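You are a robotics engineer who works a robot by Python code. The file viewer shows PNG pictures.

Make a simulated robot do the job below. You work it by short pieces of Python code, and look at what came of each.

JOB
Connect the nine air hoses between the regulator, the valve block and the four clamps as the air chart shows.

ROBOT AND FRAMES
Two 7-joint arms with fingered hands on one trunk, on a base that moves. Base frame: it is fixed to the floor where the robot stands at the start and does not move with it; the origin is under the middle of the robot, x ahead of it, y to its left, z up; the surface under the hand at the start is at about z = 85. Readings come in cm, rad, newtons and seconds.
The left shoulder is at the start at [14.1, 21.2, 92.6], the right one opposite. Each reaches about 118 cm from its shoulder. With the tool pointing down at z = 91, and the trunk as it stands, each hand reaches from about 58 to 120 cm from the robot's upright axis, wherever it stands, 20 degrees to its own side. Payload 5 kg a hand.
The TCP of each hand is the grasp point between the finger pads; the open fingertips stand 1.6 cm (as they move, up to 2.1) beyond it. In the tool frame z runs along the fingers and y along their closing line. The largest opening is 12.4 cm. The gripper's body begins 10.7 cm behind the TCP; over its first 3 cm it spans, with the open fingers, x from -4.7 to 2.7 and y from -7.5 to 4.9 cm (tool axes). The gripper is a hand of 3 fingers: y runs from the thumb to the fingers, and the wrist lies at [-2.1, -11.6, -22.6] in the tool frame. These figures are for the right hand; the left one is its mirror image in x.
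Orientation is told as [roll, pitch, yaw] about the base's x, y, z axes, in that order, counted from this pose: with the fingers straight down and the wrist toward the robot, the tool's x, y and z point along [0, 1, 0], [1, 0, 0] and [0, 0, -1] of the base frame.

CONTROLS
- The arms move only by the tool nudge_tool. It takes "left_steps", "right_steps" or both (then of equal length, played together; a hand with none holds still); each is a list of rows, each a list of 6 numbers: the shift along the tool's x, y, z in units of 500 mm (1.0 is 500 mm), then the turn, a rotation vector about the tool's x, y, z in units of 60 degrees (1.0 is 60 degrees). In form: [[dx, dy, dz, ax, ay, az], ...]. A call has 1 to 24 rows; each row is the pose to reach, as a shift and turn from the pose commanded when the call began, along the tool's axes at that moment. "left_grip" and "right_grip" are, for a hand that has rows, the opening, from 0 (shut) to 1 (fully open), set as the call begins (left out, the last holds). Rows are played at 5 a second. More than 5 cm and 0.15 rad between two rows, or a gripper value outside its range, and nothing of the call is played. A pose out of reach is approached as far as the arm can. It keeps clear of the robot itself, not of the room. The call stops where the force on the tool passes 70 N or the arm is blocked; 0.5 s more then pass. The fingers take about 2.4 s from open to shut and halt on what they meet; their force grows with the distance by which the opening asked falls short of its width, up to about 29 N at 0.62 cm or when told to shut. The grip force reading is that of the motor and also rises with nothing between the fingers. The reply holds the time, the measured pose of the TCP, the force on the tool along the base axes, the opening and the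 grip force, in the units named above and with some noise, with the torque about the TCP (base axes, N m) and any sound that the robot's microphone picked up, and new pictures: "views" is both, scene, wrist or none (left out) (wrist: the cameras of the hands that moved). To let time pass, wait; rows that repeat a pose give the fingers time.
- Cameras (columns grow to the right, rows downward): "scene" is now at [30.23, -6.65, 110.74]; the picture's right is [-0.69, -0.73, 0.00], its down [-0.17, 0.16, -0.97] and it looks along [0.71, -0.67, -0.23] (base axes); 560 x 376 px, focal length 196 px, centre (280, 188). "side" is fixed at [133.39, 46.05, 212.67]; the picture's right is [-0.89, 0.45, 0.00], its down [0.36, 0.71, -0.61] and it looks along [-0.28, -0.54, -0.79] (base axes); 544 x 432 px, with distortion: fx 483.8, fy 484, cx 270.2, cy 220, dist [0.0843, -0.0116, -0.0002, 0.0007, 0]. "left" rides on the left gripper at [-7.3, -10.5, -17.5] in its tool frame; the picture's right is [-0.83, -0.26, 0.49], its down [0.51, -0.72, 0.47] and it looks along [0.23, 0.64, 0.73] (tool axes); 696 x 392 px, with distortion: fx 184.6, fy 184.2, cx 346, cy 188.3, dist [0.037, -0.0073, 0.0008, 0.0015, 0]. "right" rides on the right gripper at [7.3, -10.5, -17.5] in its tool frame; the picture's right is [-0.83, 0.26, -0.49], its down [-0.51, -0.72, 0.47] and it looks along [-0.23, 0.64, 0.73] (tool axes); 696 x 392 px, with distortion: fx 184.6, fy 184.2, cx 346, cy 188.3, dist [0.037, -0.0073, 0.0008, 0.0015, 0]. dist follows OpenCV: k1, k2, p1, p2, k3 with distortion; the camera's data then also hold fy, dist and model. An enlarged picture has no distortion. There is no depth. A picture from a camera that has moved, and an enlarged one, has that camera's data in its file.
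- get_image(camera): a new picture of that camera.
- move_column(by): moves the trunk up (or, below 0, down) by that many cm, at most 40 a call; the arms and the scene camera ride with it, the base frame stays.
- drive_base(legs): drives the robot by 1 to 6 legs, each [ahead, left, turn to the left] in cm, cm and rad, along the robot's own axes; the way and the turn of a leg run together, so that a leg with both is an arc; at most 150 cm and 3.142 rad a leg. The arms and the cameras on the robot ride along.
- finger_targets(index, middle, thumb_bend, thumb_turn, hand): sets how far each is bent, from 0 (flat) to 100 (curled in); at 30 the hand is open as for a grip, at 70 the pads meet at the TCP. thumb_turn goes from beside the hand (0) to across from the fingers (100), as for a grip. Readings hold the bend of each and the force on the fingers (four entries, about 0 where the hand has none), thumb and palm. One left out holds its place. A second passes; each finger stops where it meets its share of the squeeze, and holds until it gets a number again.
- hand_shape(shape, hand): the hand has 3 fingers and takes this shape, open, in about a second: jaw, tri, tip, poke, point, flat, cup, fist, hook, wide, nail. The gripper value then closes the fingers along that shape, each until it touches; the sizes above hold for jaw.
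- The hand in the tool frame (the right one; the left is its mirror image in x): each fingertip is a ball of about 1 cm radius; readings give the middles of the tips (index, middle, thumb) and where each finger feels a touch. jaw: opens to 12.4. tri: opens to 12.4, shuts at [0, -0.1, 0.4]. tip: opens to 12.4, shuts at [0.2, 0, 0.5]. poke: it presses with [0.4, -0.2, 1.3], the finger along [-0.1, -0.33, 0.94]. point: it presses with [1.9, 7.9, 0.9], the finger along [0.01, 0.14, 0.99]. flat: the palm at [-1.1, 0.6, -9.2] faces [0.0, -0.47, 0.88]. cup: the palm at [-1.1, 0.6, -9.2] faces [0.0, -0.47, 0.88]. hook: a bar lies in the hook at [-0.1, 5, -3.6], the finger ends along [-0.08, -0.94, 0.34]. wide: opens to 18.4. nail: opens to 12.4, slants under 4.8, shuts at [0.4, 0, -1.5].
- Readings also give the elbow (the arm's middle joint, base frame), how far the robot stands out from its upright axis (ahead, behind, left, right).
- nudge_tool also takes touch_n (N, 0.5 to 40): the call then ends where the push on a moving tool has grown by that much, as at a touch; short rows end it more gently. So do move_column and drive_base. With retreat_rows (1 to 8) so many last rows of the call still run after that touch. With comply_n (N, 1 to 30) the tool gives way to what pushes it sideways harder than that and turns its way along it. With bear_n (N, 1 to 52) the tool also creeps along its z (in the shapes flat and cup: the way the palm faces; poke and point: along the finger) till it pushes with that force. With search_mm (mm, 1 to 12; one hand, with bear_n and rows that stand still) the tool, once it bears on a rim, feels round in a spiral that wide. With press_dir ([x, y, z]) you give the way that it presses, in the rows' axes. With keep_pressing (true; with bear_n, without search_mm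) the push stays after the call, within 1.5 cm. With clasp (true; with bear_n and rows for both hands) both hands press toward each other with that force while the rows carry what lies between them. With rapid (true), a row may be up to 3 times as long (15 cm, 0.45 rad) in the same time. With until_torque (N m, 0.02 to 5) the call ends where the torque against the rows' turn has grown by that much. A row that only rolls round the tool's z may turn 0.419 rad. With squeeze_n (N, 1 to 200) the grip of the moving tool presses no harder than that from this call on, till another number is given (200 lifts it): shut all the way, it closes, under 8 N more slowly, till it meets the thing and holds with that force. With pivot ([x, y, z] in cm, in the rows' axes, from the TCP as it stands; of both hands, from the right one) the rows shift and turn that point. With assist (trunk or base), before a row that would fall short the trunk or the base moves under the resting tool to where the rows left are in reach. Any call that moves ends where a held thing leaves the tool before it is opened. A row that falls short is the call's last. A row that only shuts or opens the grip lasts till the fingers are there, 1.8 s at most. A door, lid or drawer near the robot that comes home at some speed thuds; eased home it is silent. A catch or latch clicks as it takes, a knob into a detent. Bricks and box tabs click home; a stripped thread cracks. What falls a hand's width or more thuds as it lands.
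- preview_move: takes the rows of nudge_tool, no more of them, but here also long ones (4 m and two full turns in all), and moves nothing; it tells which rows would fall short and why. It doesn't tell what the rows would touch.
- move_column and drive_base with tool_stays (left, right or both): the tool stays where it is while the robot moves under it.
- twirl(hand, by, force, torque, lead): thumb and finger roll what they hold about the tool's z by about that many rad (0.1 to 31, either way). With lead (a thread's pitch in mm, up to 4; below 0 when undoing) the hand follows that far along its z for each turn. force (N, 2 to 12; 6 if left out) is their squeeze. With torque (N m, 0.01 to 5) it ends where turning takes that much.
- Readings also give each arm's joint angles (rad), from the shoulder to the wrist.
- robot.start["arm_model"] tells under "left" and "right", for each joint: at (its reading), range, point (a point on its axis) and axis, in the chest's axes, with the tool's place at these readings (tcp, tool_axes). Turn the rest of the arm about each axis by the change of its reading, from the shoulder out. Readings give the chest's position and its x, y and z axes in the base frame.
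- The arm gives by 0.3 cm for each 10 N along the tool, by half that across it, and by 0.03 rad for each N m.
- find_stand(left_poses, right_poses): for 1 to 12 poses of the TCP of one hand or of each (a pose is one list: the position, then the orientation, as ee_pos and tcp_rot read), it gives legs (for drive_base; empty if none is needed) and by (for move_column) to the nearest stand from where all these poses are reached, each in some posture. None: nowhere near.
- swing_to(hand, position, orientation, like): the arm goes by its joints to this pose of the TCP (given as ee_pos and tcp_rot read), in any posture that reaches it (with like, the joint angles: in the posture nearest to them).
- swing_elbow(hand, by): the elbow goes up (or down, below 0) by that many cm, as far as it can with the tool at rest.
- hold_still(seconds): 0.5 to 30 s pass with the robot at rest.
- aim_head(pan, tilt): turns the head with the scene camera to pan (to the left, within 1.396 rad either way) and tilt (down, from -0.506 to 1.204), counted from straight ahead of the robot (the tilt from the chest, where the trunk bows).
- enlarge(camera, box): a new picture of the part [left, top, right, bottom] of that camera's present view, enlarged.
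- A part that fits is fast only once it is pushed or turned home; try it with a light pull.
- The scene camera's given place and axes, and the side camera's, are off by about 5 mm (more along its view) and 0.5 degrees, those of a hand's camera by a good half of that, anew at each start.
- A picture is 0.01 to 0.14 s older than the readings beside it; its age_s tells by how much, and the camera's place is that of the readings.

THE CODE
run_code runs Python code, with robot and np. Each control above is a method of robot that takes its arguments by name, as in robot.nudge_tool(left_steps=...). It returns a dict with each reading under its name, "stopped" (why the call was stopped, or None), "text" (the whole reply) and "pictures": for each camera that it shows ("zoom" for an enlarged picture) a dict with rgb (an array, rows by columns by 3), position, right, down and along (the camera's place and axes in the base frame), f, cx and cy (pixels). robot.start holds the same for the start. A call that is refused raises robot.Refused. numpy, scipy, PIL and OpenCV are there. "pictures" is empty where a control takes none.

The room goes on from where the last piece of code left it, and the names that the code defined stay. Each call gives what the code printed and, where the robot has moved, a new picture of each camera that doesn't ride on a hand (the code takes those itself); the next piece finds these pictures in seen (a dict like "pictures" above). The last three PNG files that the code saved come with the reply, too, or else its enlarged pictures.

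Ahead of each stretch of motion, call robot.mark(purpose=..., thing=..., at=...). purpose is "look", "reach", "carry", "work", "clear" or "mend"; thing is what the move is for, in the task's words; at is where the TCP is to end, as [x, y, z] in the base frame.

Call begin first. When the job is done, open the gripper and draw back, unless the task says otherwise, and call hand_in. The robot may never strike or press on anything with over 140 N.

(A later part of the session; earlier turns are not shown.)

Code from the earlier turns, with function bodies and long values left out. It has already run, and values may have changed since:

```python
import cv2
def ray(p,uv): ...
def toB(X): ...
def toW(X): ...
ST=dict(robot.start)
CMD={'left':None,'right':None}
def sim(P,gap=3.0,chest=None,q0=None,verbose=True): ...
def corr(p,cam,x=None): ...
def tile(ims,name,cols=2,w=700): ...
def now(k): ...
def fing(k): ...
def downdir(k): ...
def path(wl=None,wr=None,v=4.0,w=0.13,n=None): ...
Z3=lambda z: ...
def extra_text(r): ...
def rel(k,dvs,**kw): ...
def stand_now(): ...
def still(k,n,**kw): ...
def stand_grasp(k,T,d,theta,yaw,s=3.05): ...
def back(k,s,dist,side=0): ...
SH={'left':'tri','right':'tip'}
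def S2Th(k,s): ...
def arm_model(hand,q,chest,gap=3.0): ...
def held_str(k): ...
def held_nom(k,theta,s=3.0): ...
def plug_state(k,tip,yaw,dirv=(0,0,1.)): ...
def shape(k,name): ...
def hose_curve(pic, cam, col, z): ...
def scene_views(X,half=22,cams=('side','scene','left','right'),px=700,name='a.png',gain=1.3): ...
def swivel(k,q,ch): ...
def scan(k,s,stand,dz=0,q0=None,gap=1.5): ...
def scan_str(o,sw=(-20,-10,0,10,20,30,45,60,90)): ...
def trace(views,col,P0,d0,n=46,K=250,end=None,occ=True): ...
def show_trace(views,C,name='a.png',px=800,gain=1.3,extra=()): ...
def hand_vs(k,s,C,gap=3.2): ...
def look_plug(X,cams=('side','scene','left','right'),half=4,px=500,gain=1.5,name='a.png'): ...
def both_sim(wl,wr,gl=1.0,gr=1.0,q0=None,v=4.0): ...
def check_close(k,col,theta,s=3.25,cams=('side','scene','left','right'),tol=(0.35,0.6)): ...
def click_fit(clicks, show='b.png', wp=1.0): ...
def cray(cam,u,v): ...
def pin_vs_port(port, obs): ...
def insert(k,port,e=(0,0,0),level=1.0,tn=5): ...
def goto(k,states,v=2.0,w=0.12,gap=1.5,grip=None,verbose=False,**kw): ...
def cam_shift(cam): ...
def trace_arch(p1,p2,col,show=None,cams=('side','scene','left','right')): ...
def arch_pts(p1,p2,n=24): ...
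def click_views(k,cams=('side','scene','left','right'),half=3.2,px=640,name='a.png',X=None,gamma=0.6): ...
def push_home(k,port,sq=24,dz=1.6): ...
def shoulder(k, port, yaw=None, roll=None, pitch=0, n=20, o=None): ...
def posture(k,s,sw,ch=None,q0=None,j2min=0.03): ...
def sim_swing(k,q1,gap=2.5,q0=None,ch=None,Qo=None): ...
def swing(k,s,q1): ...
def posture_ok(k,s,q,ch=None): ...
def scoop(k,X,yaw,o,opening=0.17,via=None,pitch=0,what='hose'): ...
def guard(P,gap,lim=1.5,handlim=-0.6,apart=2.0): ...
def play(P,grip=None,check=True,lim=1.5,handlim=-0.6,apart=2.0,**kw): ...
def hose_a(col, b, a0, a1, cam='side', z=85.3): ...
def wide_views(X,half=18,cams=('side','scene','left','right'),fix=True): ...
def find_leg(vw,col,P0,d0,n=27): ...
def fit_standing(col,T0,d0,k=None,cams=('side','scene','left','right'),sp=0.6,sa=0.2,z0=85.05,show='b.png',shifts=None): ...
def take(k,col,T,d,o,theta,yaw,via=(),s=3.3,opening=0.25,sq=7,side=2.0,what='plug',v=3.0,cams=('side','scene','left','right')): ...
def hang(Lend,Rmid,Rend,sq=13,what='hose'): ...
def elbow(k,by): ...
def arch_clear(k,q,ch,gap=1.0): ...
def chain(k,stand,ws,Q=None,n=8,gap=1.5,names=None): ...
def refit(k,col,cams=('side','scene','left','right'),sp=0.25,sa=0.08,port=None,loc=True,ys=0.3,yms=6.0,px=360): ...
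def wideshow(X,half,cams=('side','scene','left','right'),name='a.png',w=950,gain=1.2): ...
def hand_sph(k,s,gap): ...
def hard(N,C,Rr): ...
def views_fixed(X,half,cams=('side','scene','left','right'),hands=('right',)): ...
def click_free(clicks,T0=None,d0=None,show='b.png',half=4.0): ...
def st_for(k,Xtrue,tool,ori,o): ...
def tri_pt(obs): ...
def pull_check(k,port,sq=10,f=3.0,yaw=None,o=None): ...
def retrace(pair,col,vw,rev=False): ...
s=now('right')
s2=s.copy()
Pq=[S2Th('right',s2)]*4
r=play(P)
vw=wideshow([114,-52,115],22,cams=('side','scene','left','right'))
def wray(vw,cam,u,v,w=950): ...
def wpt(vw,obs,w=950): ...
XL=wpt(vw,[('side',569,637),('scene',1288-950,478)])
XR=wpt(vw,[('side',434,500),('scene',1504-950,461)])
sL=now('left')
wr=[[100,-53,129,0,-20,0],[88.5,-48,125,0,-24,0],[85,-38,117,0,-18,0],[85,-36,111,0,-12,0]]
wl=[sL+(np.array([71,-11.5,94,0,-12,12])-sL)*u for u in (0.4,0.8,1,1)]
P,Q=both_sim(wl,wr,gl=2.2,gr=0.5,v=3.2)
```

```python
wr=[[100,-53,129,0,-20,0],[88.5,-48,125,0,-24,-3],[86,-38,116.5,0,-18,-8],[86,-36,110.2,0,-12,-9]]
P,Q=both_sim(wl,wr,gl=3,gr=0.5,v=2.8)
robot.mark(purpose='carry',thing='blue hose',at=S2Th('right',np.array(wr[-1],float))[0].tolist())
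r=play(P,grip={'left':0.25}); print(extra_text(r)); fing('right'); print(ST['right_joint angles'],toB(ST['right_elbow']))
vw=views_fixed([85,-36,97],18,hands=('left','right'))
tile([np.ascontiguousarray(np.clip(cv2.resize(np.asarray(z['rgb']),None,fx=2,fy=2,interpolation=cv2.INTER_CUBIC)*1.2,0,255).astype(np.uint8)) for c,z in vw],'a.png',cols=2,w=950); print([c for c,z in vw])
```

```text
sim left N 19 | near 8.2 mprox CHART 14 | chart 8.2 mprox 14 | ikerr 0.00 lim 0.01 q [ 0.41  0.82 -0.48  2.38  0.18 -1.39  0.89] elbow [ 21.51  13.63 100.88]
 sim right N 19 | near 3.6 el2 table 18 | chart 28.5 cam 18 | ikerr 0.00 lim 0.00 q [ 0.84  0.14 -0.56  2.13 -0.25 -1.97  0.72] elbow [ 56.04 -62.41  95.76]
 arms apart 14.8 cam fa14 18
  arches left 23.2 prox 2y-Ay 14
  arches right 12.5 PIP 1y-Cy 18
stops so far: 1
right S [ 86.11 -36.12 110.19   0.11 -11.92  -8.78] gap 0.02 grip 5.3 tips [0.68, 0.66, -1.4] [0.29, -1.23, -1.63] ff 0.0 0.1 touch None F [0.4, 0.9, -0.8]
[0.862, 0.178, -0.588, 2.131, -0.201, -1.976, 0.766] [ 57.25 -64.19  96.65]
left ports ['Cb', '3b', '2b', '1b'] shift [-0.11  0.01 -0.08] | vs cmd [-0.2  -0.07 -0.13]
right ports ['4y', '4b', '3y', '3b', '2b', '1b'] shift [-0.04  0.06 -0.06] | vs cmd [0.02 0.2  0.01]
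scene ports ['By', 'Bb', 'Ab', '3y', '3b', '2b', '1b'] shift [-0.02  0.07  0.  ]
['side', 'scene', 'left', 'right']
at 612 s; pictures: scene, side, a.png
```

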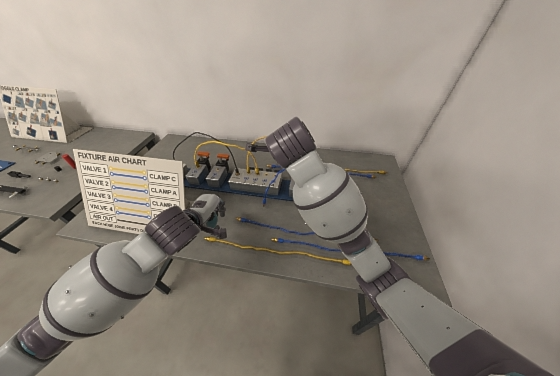

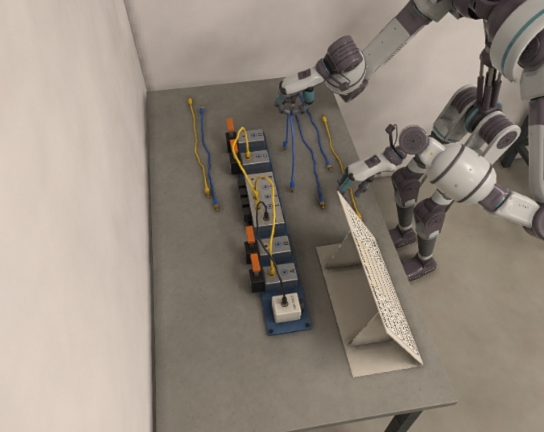

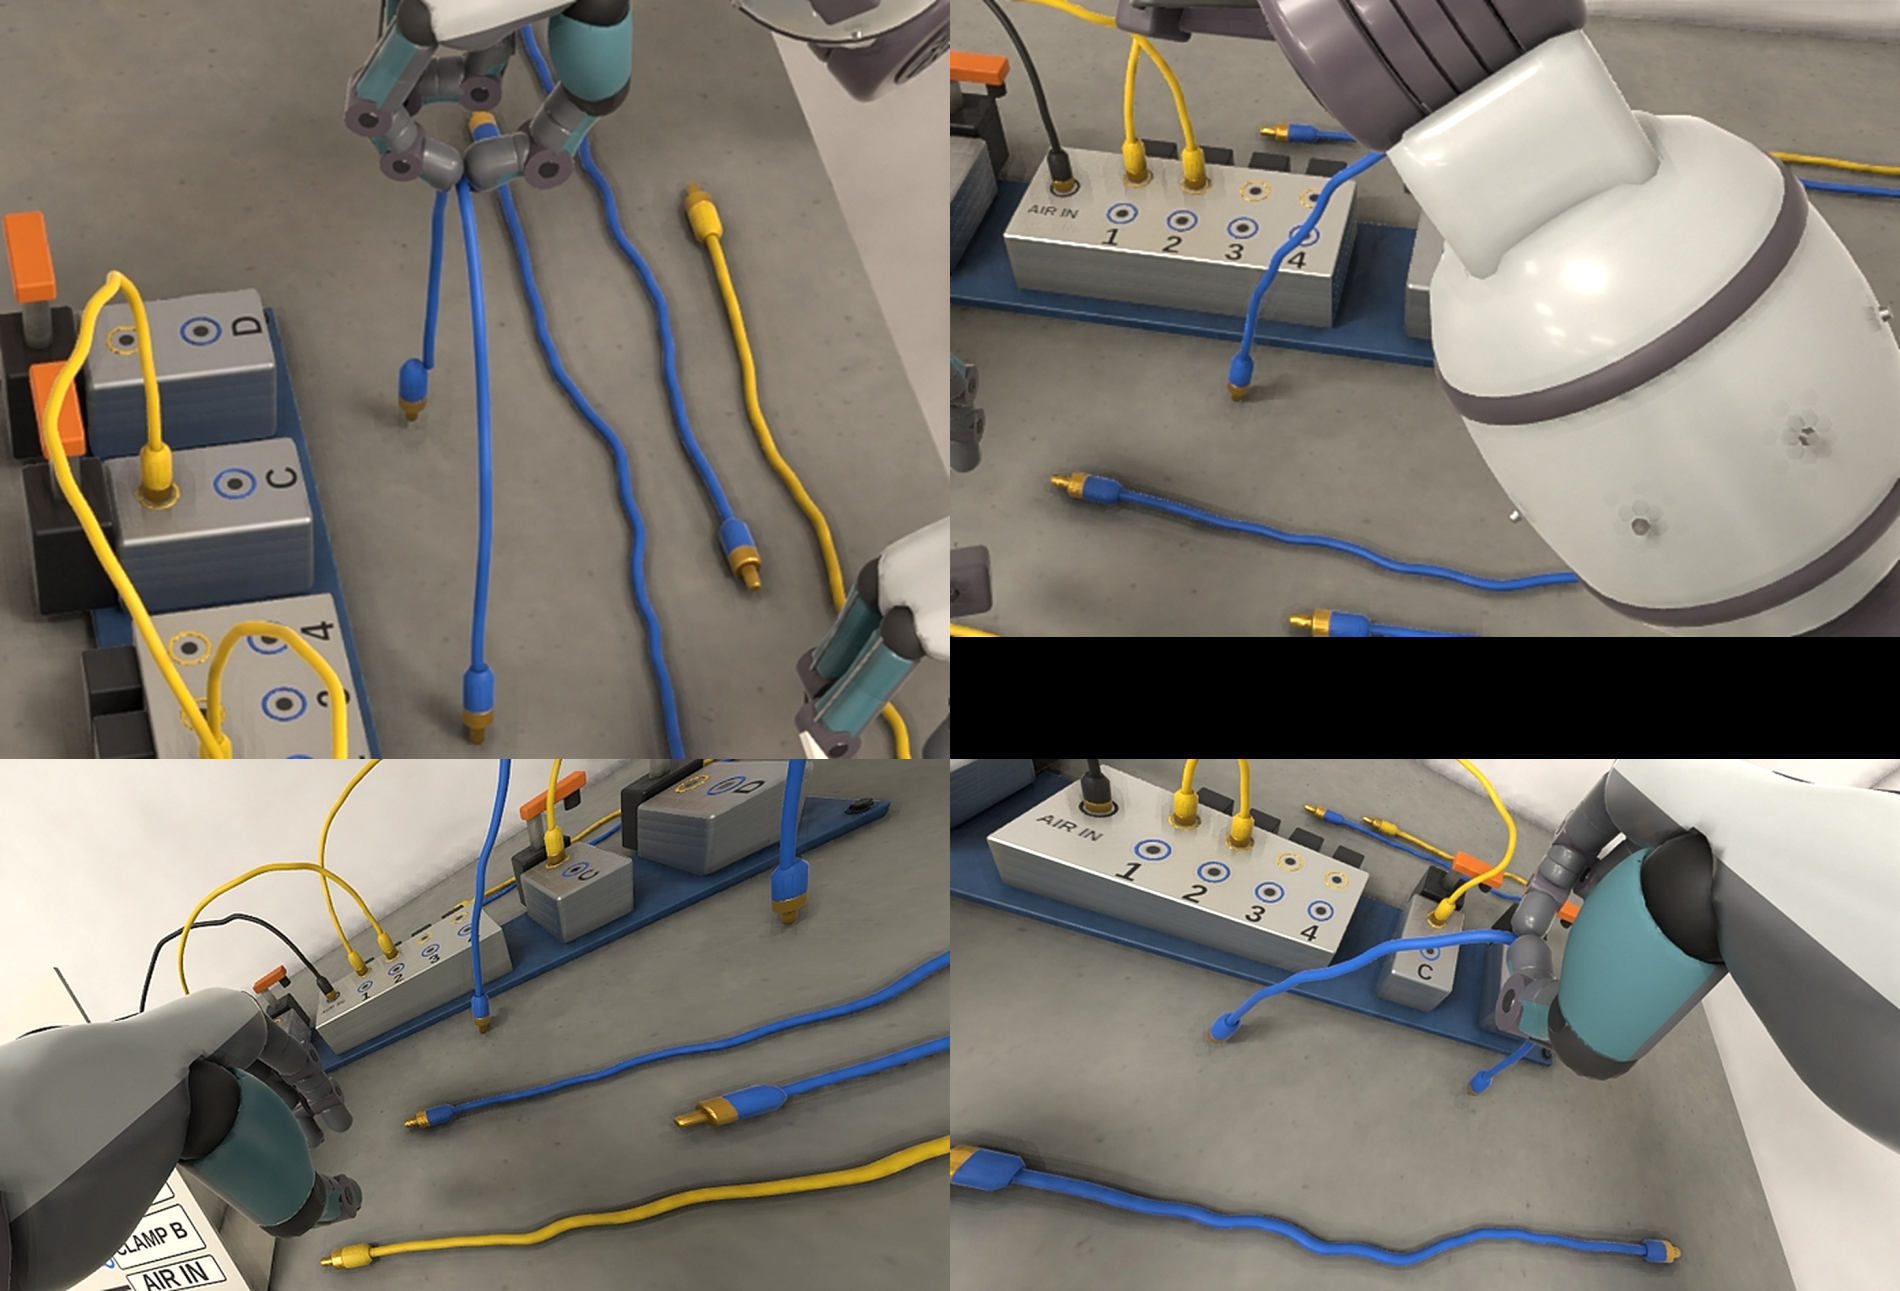

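```python
XL=wpt(vw,[('side',477,741),('scene',1238-950,400),('left',484,1032-759)]); RL=wpt(vw,[('side',479,668),('scene',1243-950,355),('left',480,994-759)])
sh={}
T,d,oL=fit_standing('b',XL,RL-XL,k='left',shifts=sh,z0=None); print(oL)
for th,yaw in ((76,8),(76,0),(76,16)):
    g=stand_grasp('left',T-oL,d,th,yaw,s=3.3); print(np.round(g,1))
    P=path(wl=[[78,-17.5,93,g[3]*0.6,g[4],g[5]],back('left',g,3.5,2.0),g],v=3.0); sim(P,gap={'left':3.0,'right':0.5})
```

```text
point [ 86.97 -23.7   84.91] miss [0.01, 0.03, 0.03]
point [ 86.92 -24.4   89.47] miss [0.04, 0.08, 0.1]
left ports ['Cb', '3b', '2b', '1b'] shift [-0.12  0.02 -0.08] | vs cmd [-0.21 -0.07 -0.13]
right ports ['Cb', '4y', '4b', '3y', '3b', '2b', '1b'] shift [-0.04  0.06 -0.07] | vs cmd [0.02 0.2  0.  ]
scene ports ['By', 'Bb', 'Ab', '3y', '3b', '2b', '1b'] shift [-0.03  0.07 -0.  ]
tip [ 86.98 -23.59  84.98] dir [ 0.   -0.19  0.98] elev 79.2 az -89.0 | side 0.39/0.85 scene 0.20/0.72 left 0.43/0.82 right 0.21/0.62
[-0.21 -0.07 -0.13]
[ 87.2 -24.1  88.3  -3.3  -1.3   7.8]
 sim left N 10 | near 1.2 PIP valve 9 | chart 8.6 mprox 0 | ikerr 0.00 lim 0.15 q [ 0.77  0.44 -0.69  1.9   0.28 -1.43  0.75] elbow [39.81  1.3  96.76]
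 arms apart 4.0 cam tIP 8
[ 87.2 -24.1  88.3  -3.2   0.2   0. ]
 sim left N 11 | near 1.0 mPIP valve 10 | chart 7.7 fa14 7 | ikerr 0.00 lim 0.15 q [ 0.8   0.48 -0.7   1.88  0.4  -1.38  0.64] elbow [40.29  2.83 97.99]
 arms apart 5.1 cam tIP 9
[ 87.2 -24.1  88.3  -3.6  -2.7  15.5]
 sim left N 10 | near 1.3 PIP valve 9 | chart 8.6 mprox 0 | ikerr 0.00 lim 0.15 q [ 0.74  0.41 -0.69  1.91  0.16 -1.49  0.86] elbow [39.5  -0.4  95.64]
 arms apart 2.8 cam tIP 8
at 616 s; pictures: b.png
```

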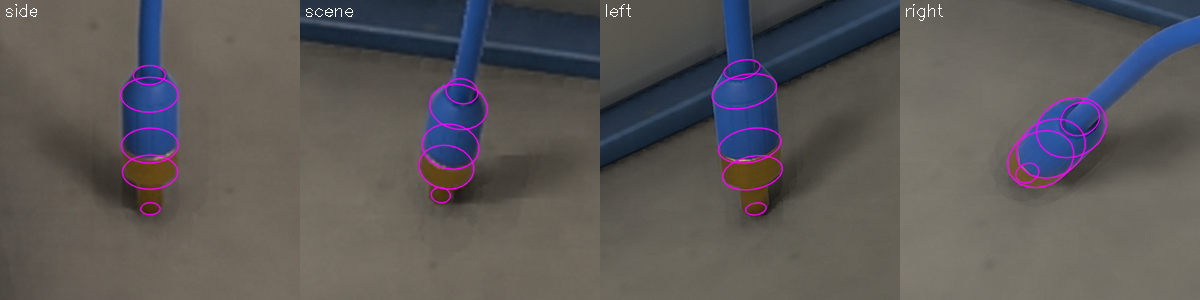

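```python
g=stand_grasp('left',T-oL,d,76,5,s=3.25)
ok,ims=take('left','b',T,d,oL,76,5,[[79,-17.5,93.5,g[3]*0.6,g[4]-3,g[5]]],s=3.25,opening=0.21,sq=11); print(ok)
tile(ims,'a.png',cols=4,w=360)
```

```text
grasp [ 87.2 -24.1  88.3  -3.2  -0.7   4.9]
 sim left N 10 | near 1.1 PIP valve 9 | chart 8.6 mprox 0 | ikerr 0.00 lim 0.15 q [ 0.78  0.46 -0.7   1.89  0.32 -1.41  0.71] elbow [39.95  1.9  97.2 ]
 arms apart 3.7 cam tIP 8
  arches left 8.8 mMCP 2y-Ay 7
left S [ 87.23 -24.22  88.26  -3.15  -0.92   4.86] gap 2.62 grip 0.1 tips [-1.19, 2.28, 0.5] [0.05, -2.39, 0.39] ff 0.0 0.0 touch None F [0.6, 0.0, -0.4]
left ports ['Db', 'Cb', '4y', '4b'] shift [-0.03 -0.24 -0.09] | vs cmd [-0.18 -0.19 -0.13]
scene ports ['By', 'Bb', 'Ab'] shift [-0.01  0.07 -0.01]
left tip [ 86.99 -23.64  84.94] dir [-0.03 -0.17  0.99] elev 80.1 az -100.5 | side 0.33/0.85 scene 0.02/0.25 left 0.25/0.57
   in hand: theta 77.3 yawmis -1.7 pinch at 3.28 offset [ 0.13 -0.12 -0.03] | moved [-0.02  0.06 -0.03]
  > stops so far: 1
left S [ 87.27 -24.16  88.15  -3.15  -0.92   4.86] gap 0.43 grip 7.2 tips [-1.12, 1.23, 0.43] [-0.11, -1.41, 0.29] ff 3.0 7.2 touch [[-0.76, 0.71, 0.28], [0.47, 0.59, 1.01], [-0.1, -0.41, 0.45]] F [-0.13, -0.04, 0.34]
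[3.0, 4.6, 0.0, 0.0, 7.2, 0.0] [[-1.12, 1.23, 0.43], [1.22, 1.05, 0.49], [-0.11, -1.41, 0.29]]
True
at 620 s; pictures: scene, side, a.png
```

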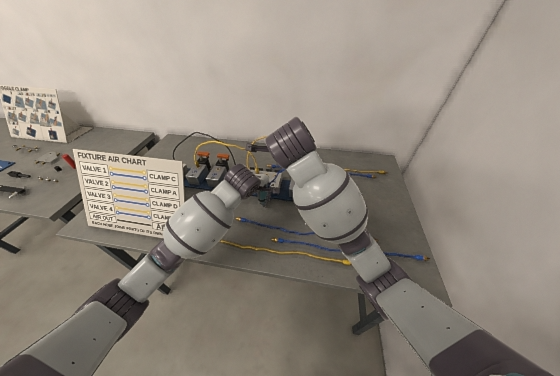

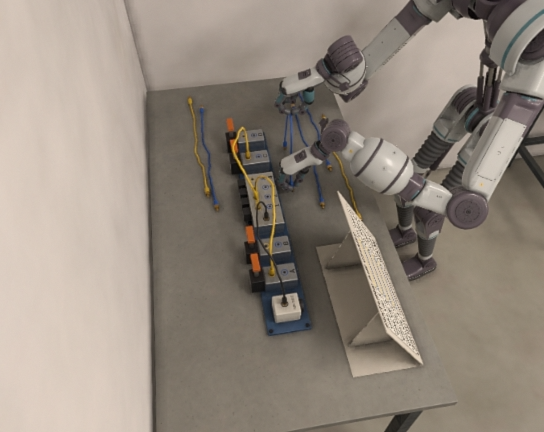

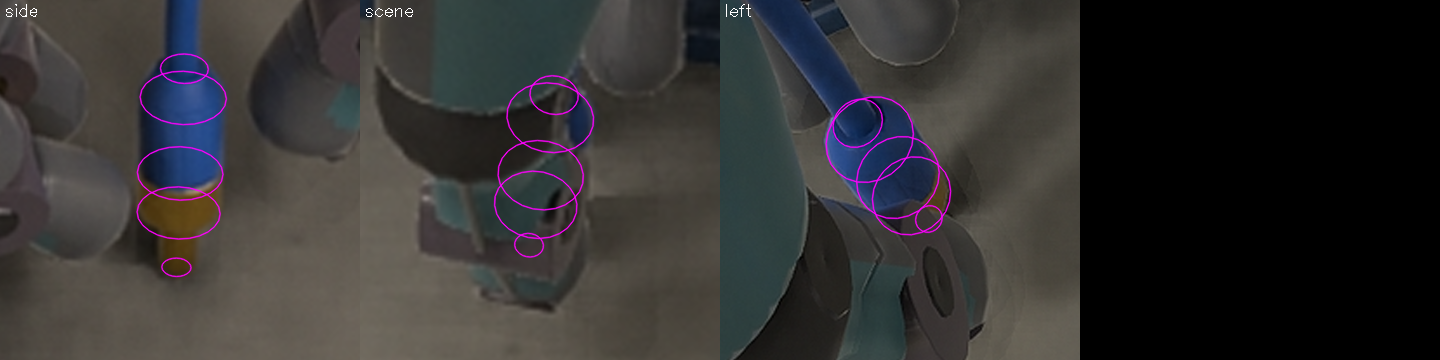

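```python
vw=wideshow([87,-45,94],13,cams=('side','left','right','scene'))
```

```text
['side', 'left', 'right', 'scene']
at 620 s; pictures: a.png
```

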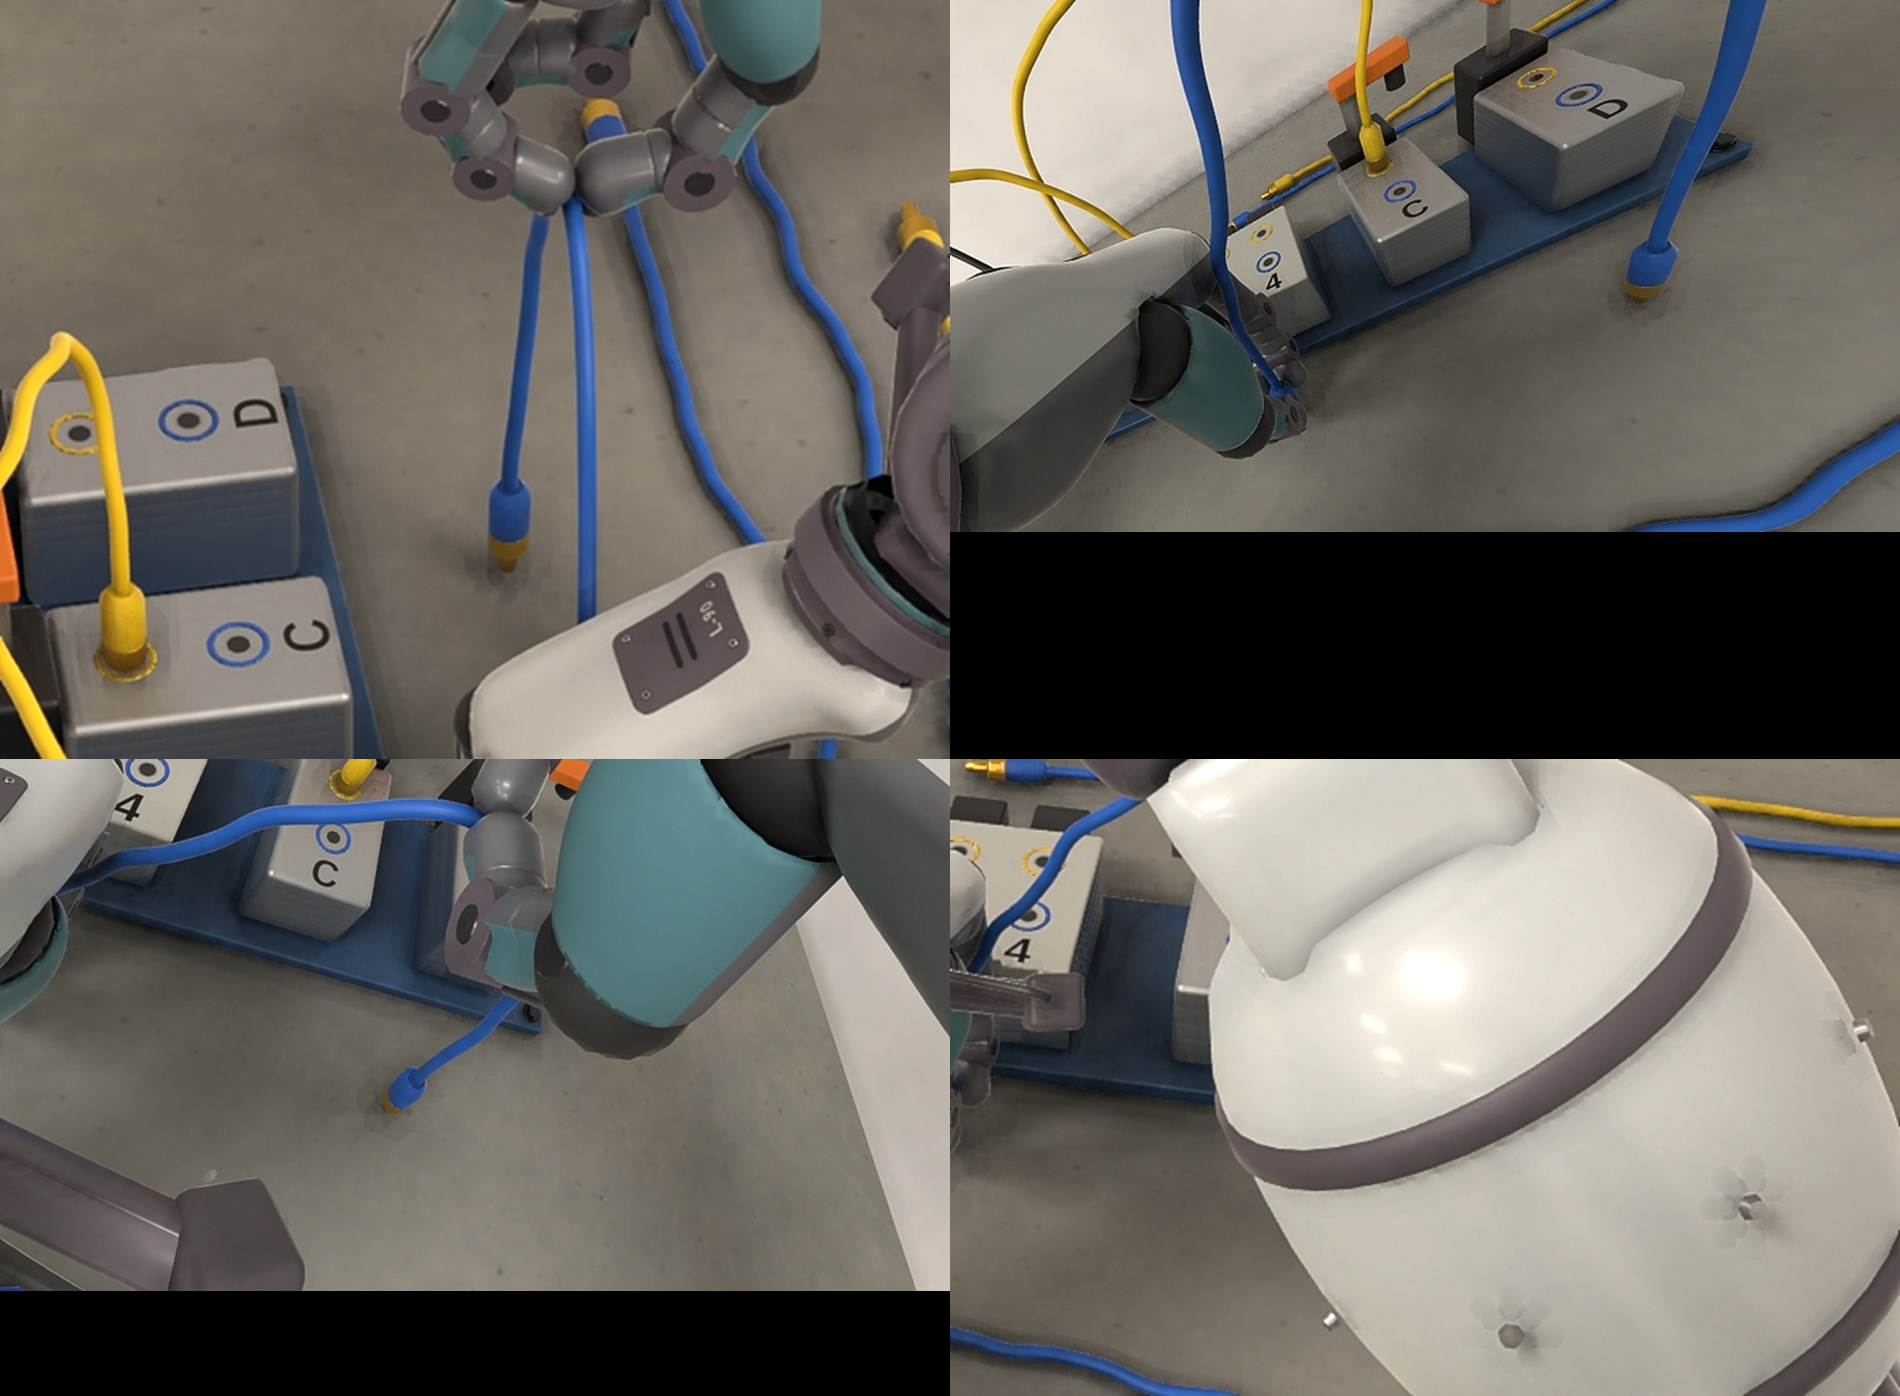

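```python
XR=wpt(vw,[('side',508,571),('left',1638-950,302)]); RR=wpt(vw,[('side',511,484),('left',1656-950,248),('right',415,1074-759)])
sR=now('right')
Lend=[XR[0]+5,XR[1]+18,121.5,3,-17,8]; Rmid=sR+np.array([-0.3,-2.0,0.3,0,0,0]); Rend=[XR[0]-0.5,XR[1]-9,102,4,-15,-7]
print(Lend,Rmid,Rend)
sL=now('left'); L1=sL+np.array([0.8,1.5,8,0,0,0]); L1[3:]+=0.25*(np.array(Lend[3:])-sL[3:])
P,Q=both_sim([L1],[Rmid],gl=0.5,gr=0.5,v=2.5)
Lend=np.array(Lend,float); Rend=np.array(Rend,float); L2=(L1+Lend)/2+np.array([0,2.5,0,0,0,0]); R2=Rend.copy(); R2[2]=Rmid[2]+1.5; R2[1]=Rend[1]+1.5; R2[3:]=(Rmid[3:]+Rend[3:])/2
P,Q=both_sim([L1,L2,Lend],[Rmid,R2,Rend],gl=0.5,gr=3.5,v=2.5)
```

```text
point [ 85.73 -44.45  85.33] miss [0.08, 0.08]
point [ 85.87 -43.95  89.94] miss [0.08, 0.15, 0.09]
[np.float64(90.72997726578636), np.float64(-26.452917285844315), 121.5, 3, -17, 8] [ 85.59 -38.07 110.38   0.11 -11.97  -8.78] [np.float64(85.22997726578636), np.float64(-53.452917285844315), 102, 4, -15, -7]
 sim left N 5 | near 2.1 PIP valve 0 | chart 8.9 fa19 0 | ikerr 0.00 lim 0.50 q [ 0.85  0.47 -0.66  1.98  0.32 -1.51  0.71] elbow [42.15  2.98 99.07]
 sim right N 5 | near 3.7 el2 table 1 | chart 28.7 cam 0 | ikerr 0.00 lim 0.02 q [ 0.85  0.21 -0.56  2.17 -0.18 -1.98  0.75] elbow [ 56.62 -65.48  96.26]
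 arms apart 2.3 wr1 cam 4
  arches left 8.2 mPIP 2y-Ay 4
  arches right 12.6 PIP 1y-Cy 0
 sim left N 18 | near 1.9 PIP valve 0 | chart 8.9 fa19 0 | ikerr 0.00 lim 0.16 q [ 1.21  0.33 -0.67  2.06  0.26 -1.85  0.72] elbow [ 55.71  -0.87 109.48]
 sim right N 18 | near 3.6 el2 table 5 | chart 28.5 cam 0 | ikerr 0.00 lim 0.02 q [ 0.48  0.44 -0.26  2.3   0.   -1.6   0.71] elbow [ 43.14 -79.85  92.21]
 arms apart 2.0 wr1 cam 4
  arches left 7.9 mPIP 2y-Ay 5
  arches right 12.6 PIP 1y-Cy 0
at 620 s; pictures: none, as the robot has not moved
```

```python
Rmid=sR+np.array([-0.2,-3.2,-0.3,0,0,2]); Rend=np.array([85.5,-52.5,102,4,-15,-7.])
hang(Lend,Rmid,Rend,what='blue hose')
r=still('left',1,left_grip=0.0,squeeze_n=10)
print(ST['right_joint angles'],toB(ST['right_elbow']))
vw=wideshow([87,-38,103],22,cams=('side','left','right','scene'))
```

```text
sim left N 5 | near 2.1 PIP valve 0 | chart 8.9 fa19 0 | ikerr 0.00 lim 0.50 q [ 0.85  0.47 -0.66  1.98  0.32 -1.51  0.71] elbow [42.15  2.98 99.07]
 sim right N 5 | near 3.6 el2 table 2 | chart 28.8 cam 0 | ikerr 0.00 lim 0.03 q [ 0.82  0.24 -0.54  2.19 -0.14 -1.95  0.73] elbow [ 55.9  -67.05  95.86]
 arms apart 3.0 wr1 cam 4
  > stops so far: 1
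left S [ 88.2  -22.6   96.34  -1.55  -5.04   5.43] gap 0.36 grip 9.1 tips [-1.16, 1.23, 0.52] [-0.08, -1.42, 0.4] ff 4.7 7.9 touch [[-0.65, 0.64, 0.37], [0.62, 0.46, 0.77], [-0.1, -0.52, 0.4]] F [0.6, -0.2, 0.9]
 sim left N 13 | near 6.2 mtip valve 0 | chart 10.0 fa19 0 | ikerr 0.00 lim 0.16 q [ 1.22  0.33 -0.68  2.06  0.26 -1.85  0.72] elbow [ 55.75  -0.78 109.55]
 sim right N 13 | near 3.6 el2 table 0 | chart 32.7 cam 0 | ikerr 0.00 lim 0.06 q [ 0.5   0.43 -0.28  2.29 -0.01 -1.61  0.71] elbow [ 43.75 -79.15  92.12]
 arms apart 3.4 wr1 cam 0
stops so far: 1
left S [ 90.76 -26.67 121.67   3.32 -17.07   7.78] gap 0.4 grip 9.1 tips [-1.26, 1.21, 0.53] [-0.08, -1.42, 0.4] ff 4.7 8.0 touch [[-0.69, 0.68, 0.43], [0.59, 0.47, 0.94], [-0.02, -0.52, 0.4]] F [0.1, -0.1, -1.3]
[4.7, 6.5, 0.0, 0.0, 8.0, 0.0] [[-1.26, 1.21, 0.53], [1.22, 0.88, 0.51], [-0.08, -1.42, 0.4]]
  > stops so far: 1
[0.501, 0.433, -0.278, 2.281, -0.007, -1.607, 0.71] [ 43.78 -79.3   92.27]
['side', 'left', 'right', 'scene']
at 626 s; pictures: scene, side, a.png
```

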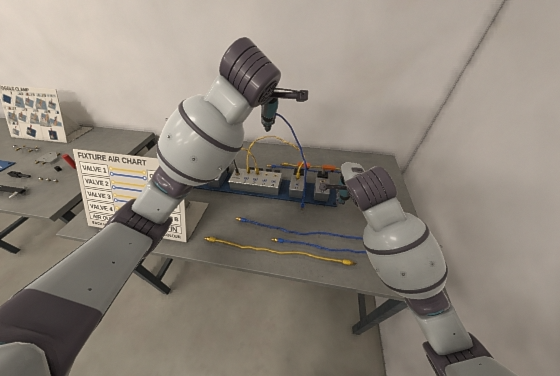

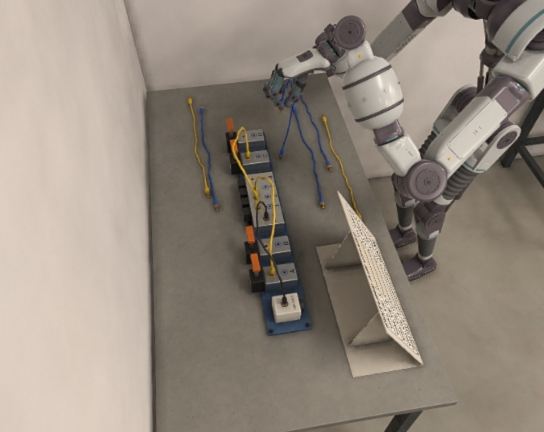

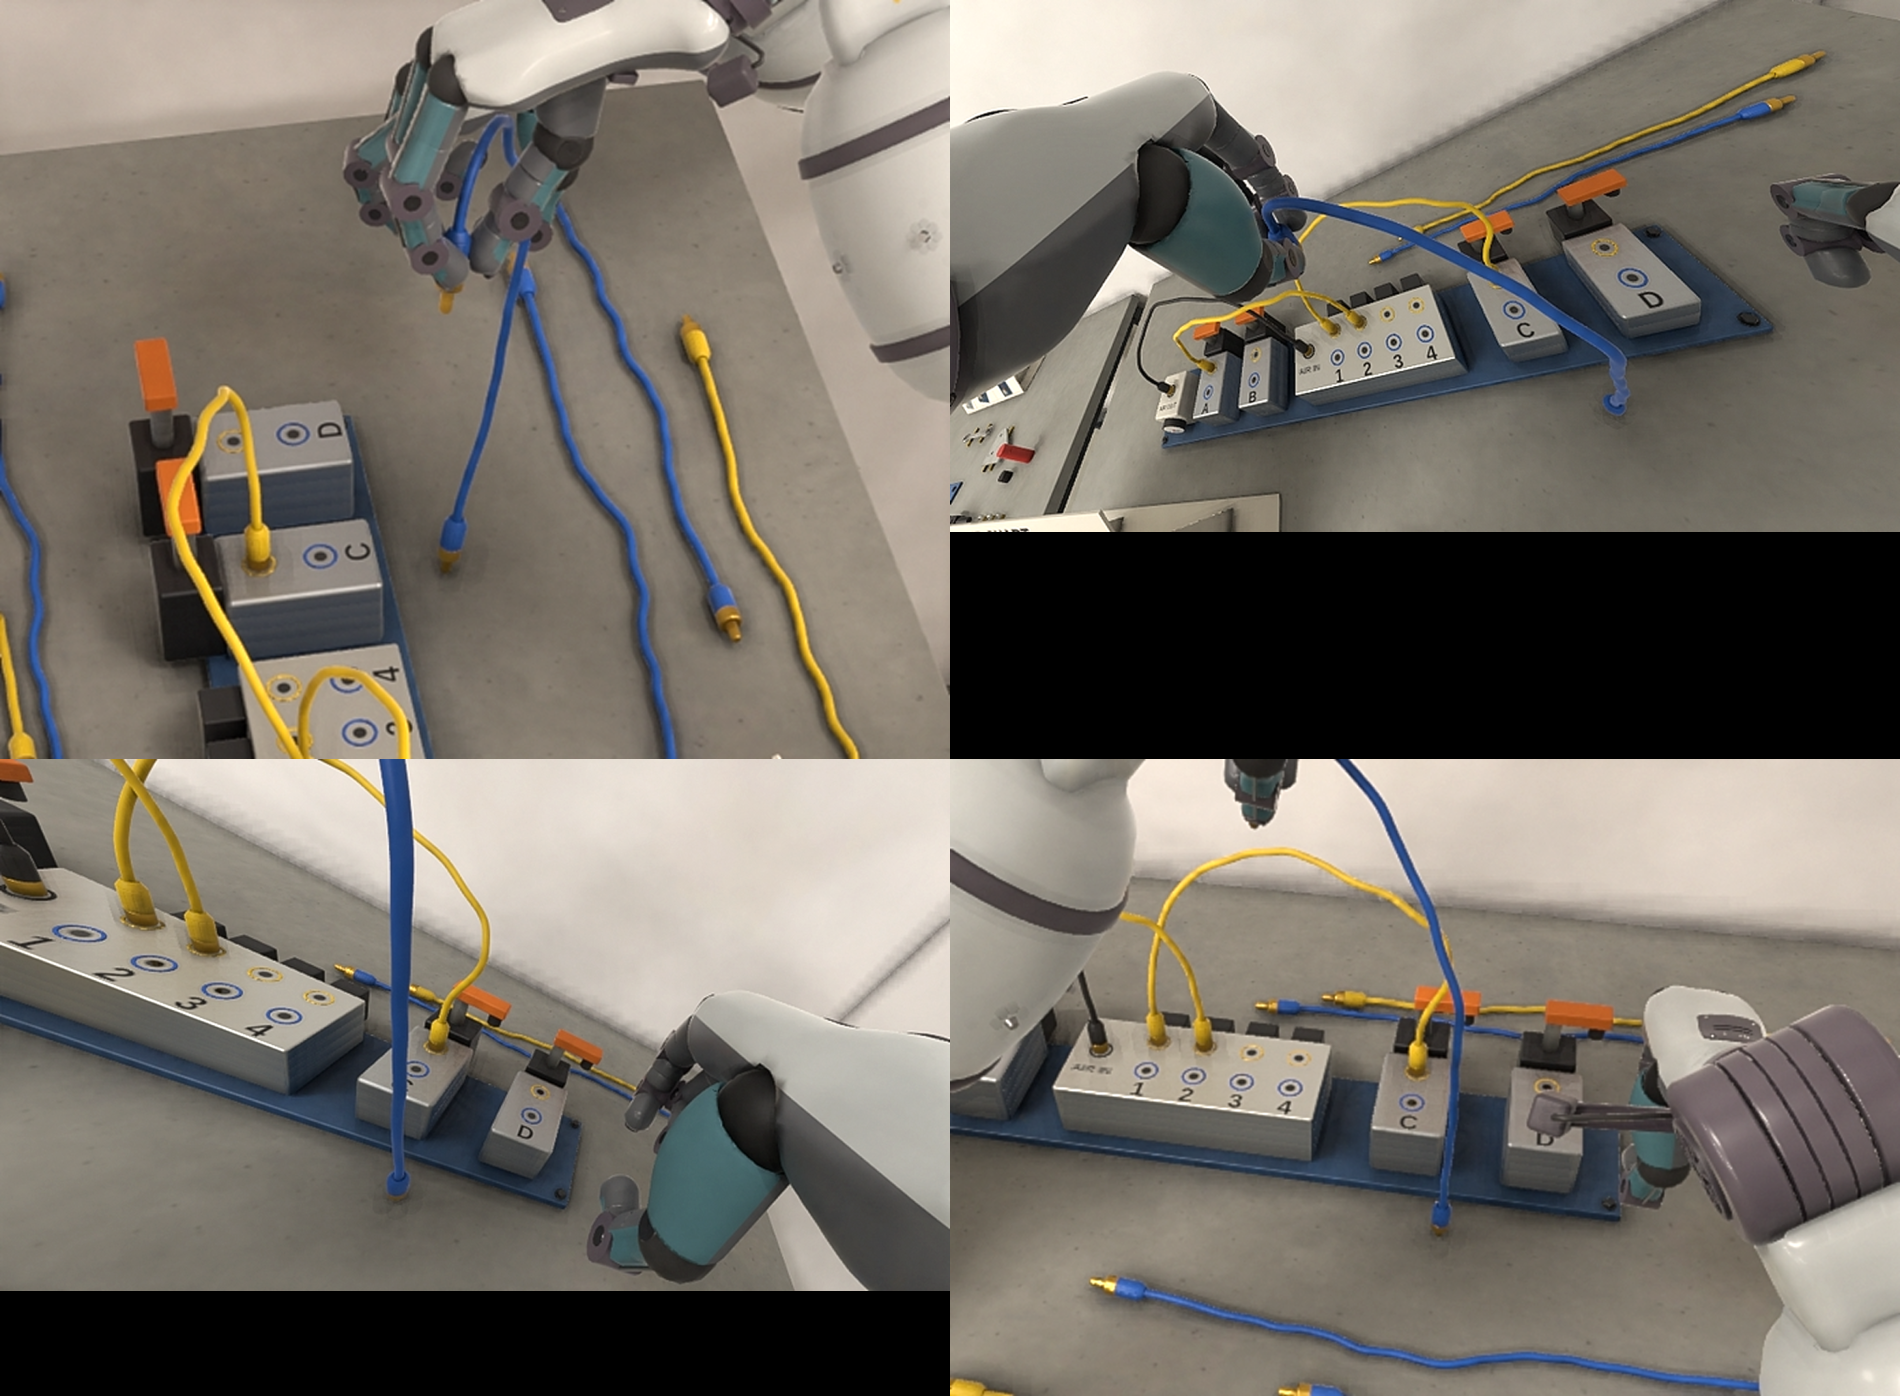

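```python
XR=wpt(vw,[('side',446,571),('scene',1438-950,1236-759)]); RR=wpt(vw,[('side',458,518),('scene',1443-950,1205-759),('right',400,1177-759)])
sh={}
T,d,oR=fit_standing('b',XR,RR-XR,k='right',shifts=sh,z0=None); print(oR)
C=trace(vw,'b',T+4.5*d,d,n=30,K=400); print(np.round(C[::3],1))
SH['right']='tri'
for th,yaw in ((76,-18),(76,-30),(76,-5),(80,-18),(76,10)):
    g=stand_grasp('right',T-oR,d,th,yaw,s=3.25); print(np.round(g,1),hand_vs('right',g,C[4:],2.6))
    P=path(wr=[back('right',g,3.5,2.0),g],v=3.0); sim(P,gap={'right':2.6,'left':0.5})
SH['right']='nail'
```

```text
point [ 87.94 -40.37  84.85] miss [0.04, 0.04]
point [ 87.26 -40.4   89.44] miss [0.02, 0.08, 0.08]
left ports [] shift [0. 0. 0.] | vs cmd [-0.08 -0.05  0.04]
right ports ['Dy', 'Db', 'Cb', '4y', '4b', '3y', '3b', '2b'] shift [ 0.03 -0.1   0.06] | vs cmd [ 0.19 -0.11  0.16]
scene ports ['Dy', 'Cb', '4y', '4b', '3y', '3b', '2b', '1b'] shift [-0.01  0.07  0.01]
tip [ 88.07 -40.3   84.95] dir [-0.17 -0.02  0.99] elev 80.3 az -174.1 | side 0.30/0.82 scene 0.17/0.69 left 0.13/0.62 right 0.28/0.62
[ 0.19 -0.11  0.16]
[[ 87.3 -40.4  89.4]
 [ 86.8 -40.2  92.3]
 [ 86.1 -40.2  95.2]
 [ 85.5 -40.3  98.2]
 [ 85.1 -40.2 101.2]
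 [ 84.8 -40.2 104.1]
 [ 84.5 -40.  107.1]
 [ 84.1 -39.9 110.1]
 [ 83.6 -39.6 113. ]
 [ 83.5 -38.6 115.8]
 [ 83.7 -37.6 118.7]]
[ 87.3 -40.3  88.   18.   -8.8 -18.6] (0.5, 'palm2')
 sim right N 8 | near 1.9 mtip table 7 | chart 32.4 cam 7 | ikerr 0.00 lim 0.24 q [ 0.41  0.19 -0.39  2.05 -0.23 -1.39  0.99] elbow [ 38.56 -68.37  87.86]
 arms apart 17.4 cam wr2 0
[ 87.3 -40.3  88.   19.8  -7.8 -30.8] (0.5, 'palm2')
 sim right N 8 | near 1.9 mtip table 7 | chart 30.4 cam 7 | ikerr 0.00 lim 0.23 q [ 0.41  0.12 -0.4   2.03 -0.39 -1.48  1.15] elbow [ 38.1  -65.11  87.47]
 arms apart 16.1 fa14 cam 3
[ 87.3 -40.3  88.   15.9  -9.5  -5.3] (0.6, 'palm1')
 sim right N 8 | near 2.0 mtip table 7 | chart 35.0 cam 7 | ikerr 0.00 lim 0.24 q [ 0.42  0.26 -0.37  2.05 -0.03 -1.31  0.81] elbow [ 39.66 -71.88  88.72]
 arms apart 17.6 cam wr2 0
[ 87.3 -40.3  88.   14.   -8.8 -18.6] (-0.3, 'palm2')
 sim right N 8 | near 2.0 mtip table 7 | chart 31.1 cam 7 | ikerr 0.00 lim 0.24 q [ 0.45  0.19 -0.42  2.03 -0.26 -1.46  0.98] elbow [ 40.05 -68.12  88.23]
 arms apart 16.6 fa14 cam 3
[ 87.3 -40.3  88.   13.3  -9.6  10.1] (0.6, 'palm1')
 sim right N 8 | near 2.1 mtip table 7 | chart 38.1 cam 7 | ikerr 0.00 lim 0.24 q [ 0.46  0.35 -0.37  2.03  0.22 -1.23  0.58] elbow [ 41.71 -75.74  90.3 ]
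 arms apart 17.7 cam wr2 0
at 626 s; pictures: b.png
```

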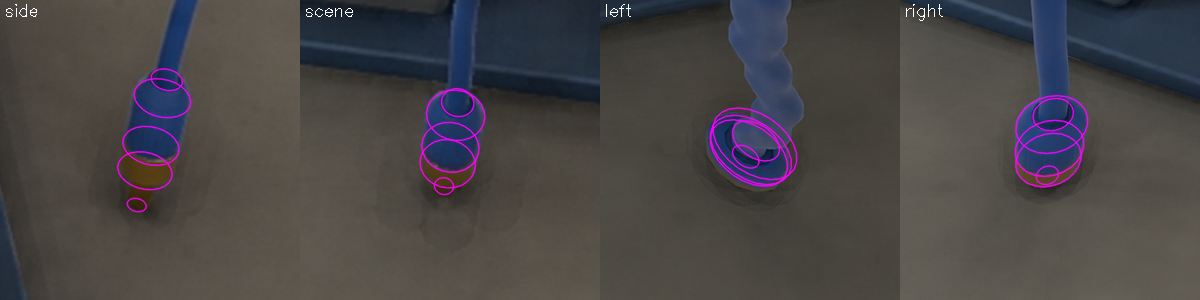

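```python
g=stand_grasp('right',T-oR,d,75,-20,s=3.2)
robot.mark(purpose='reach',thing='other plug of the blue hose',at=toW(g[:3]).tolist())
shape('right','tri'); CMD['right']=None
via=back('right',stand_grasp('right',T-oR,d,75,-20,s=3.2),8,5.0); via[0]-=1.0; print(via)
ok,ims=take('right','b',T,d,oR,75,-20,[via],s=3.2,opening=0.22,sq=9,v=1.5); print(ok)
tile(ims,'a.png',cols=4,w=360)
```

```text
[ 82.92 -46.83  93.78  19.31  -8.65 -20.65]
grasp [ 87.4 -40.3  87.9  19.3  -8.7 -20.6]
 sim right N 15 | near 1.9 mtip table 14 | chart 32.4 cam 14 | ikerr 0.00 lim 0.21 q [ 0.4   0.17 -0.38  2.05 -0.25 -1.39  1.02] elbow [ 38.03 -67.85  87.68]
 arms apart 17.4 cam wr2 0
  arches right 10.2 PIP 1y-Cy 14
right S [ 87.46 -40.11  87.92  19.42  -8.94 -20.53] gap 2.73 grip 0.1 tips [1.17, 2.25, 0.47] [0.01, -2.53, 0.29] ff 0.0 0.0 touch None F [-0.6, -0.6, 0.5]
right ports ['Cb', '4y', '4b', '3y', '3b', '2b', '1b'] shift [ 0.    0.11 -0.06] | vs cmd [0.22 0.25 0.02]
left ports [] shift [0. 0. 0.] | vs cmd [-0.09 -0.04  0.06]
right tip [ 88.01 -40.49  84.94] dir [-0.22  0.08  0.97] elev 76.7 az 160.2 | side 0.25/0.85 left 0.19/0.62 right 0.14/0.66
   in hand: theta 70.9 yawmis -4.4 pinch at 3.08 offset [-0.3  -0.13 -0.09] | moved [-0.11 -0.54  0.13]
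trim [-0.26 -0.24  0.09]
  > stops so far: 1
  > stops so far: 1
right S [ 87.34 -40.29  87.95  19.42  -8.94 -20.53] gap 0.6 grip 8.2 tips [1.32, 0.9, 0.48] [0.03, -1.5, 0.27] ff 3.8 5.4 touch [[0.71, 0.38, 0.42], [-0.6, 0.64, 0.87], [-0.07, -0.64, 0.42]] F [0.06, 0.15, 0.06]
[3.8, 3.0, 0.1, 0.0, 5.4, 0.1] [[1.32, 0.9, 0.48], [-1.13, 1.15, 0.4], [0.03, -1.5, 0.27]]
True
at 634 s; pictures: scene, side, a.png
```

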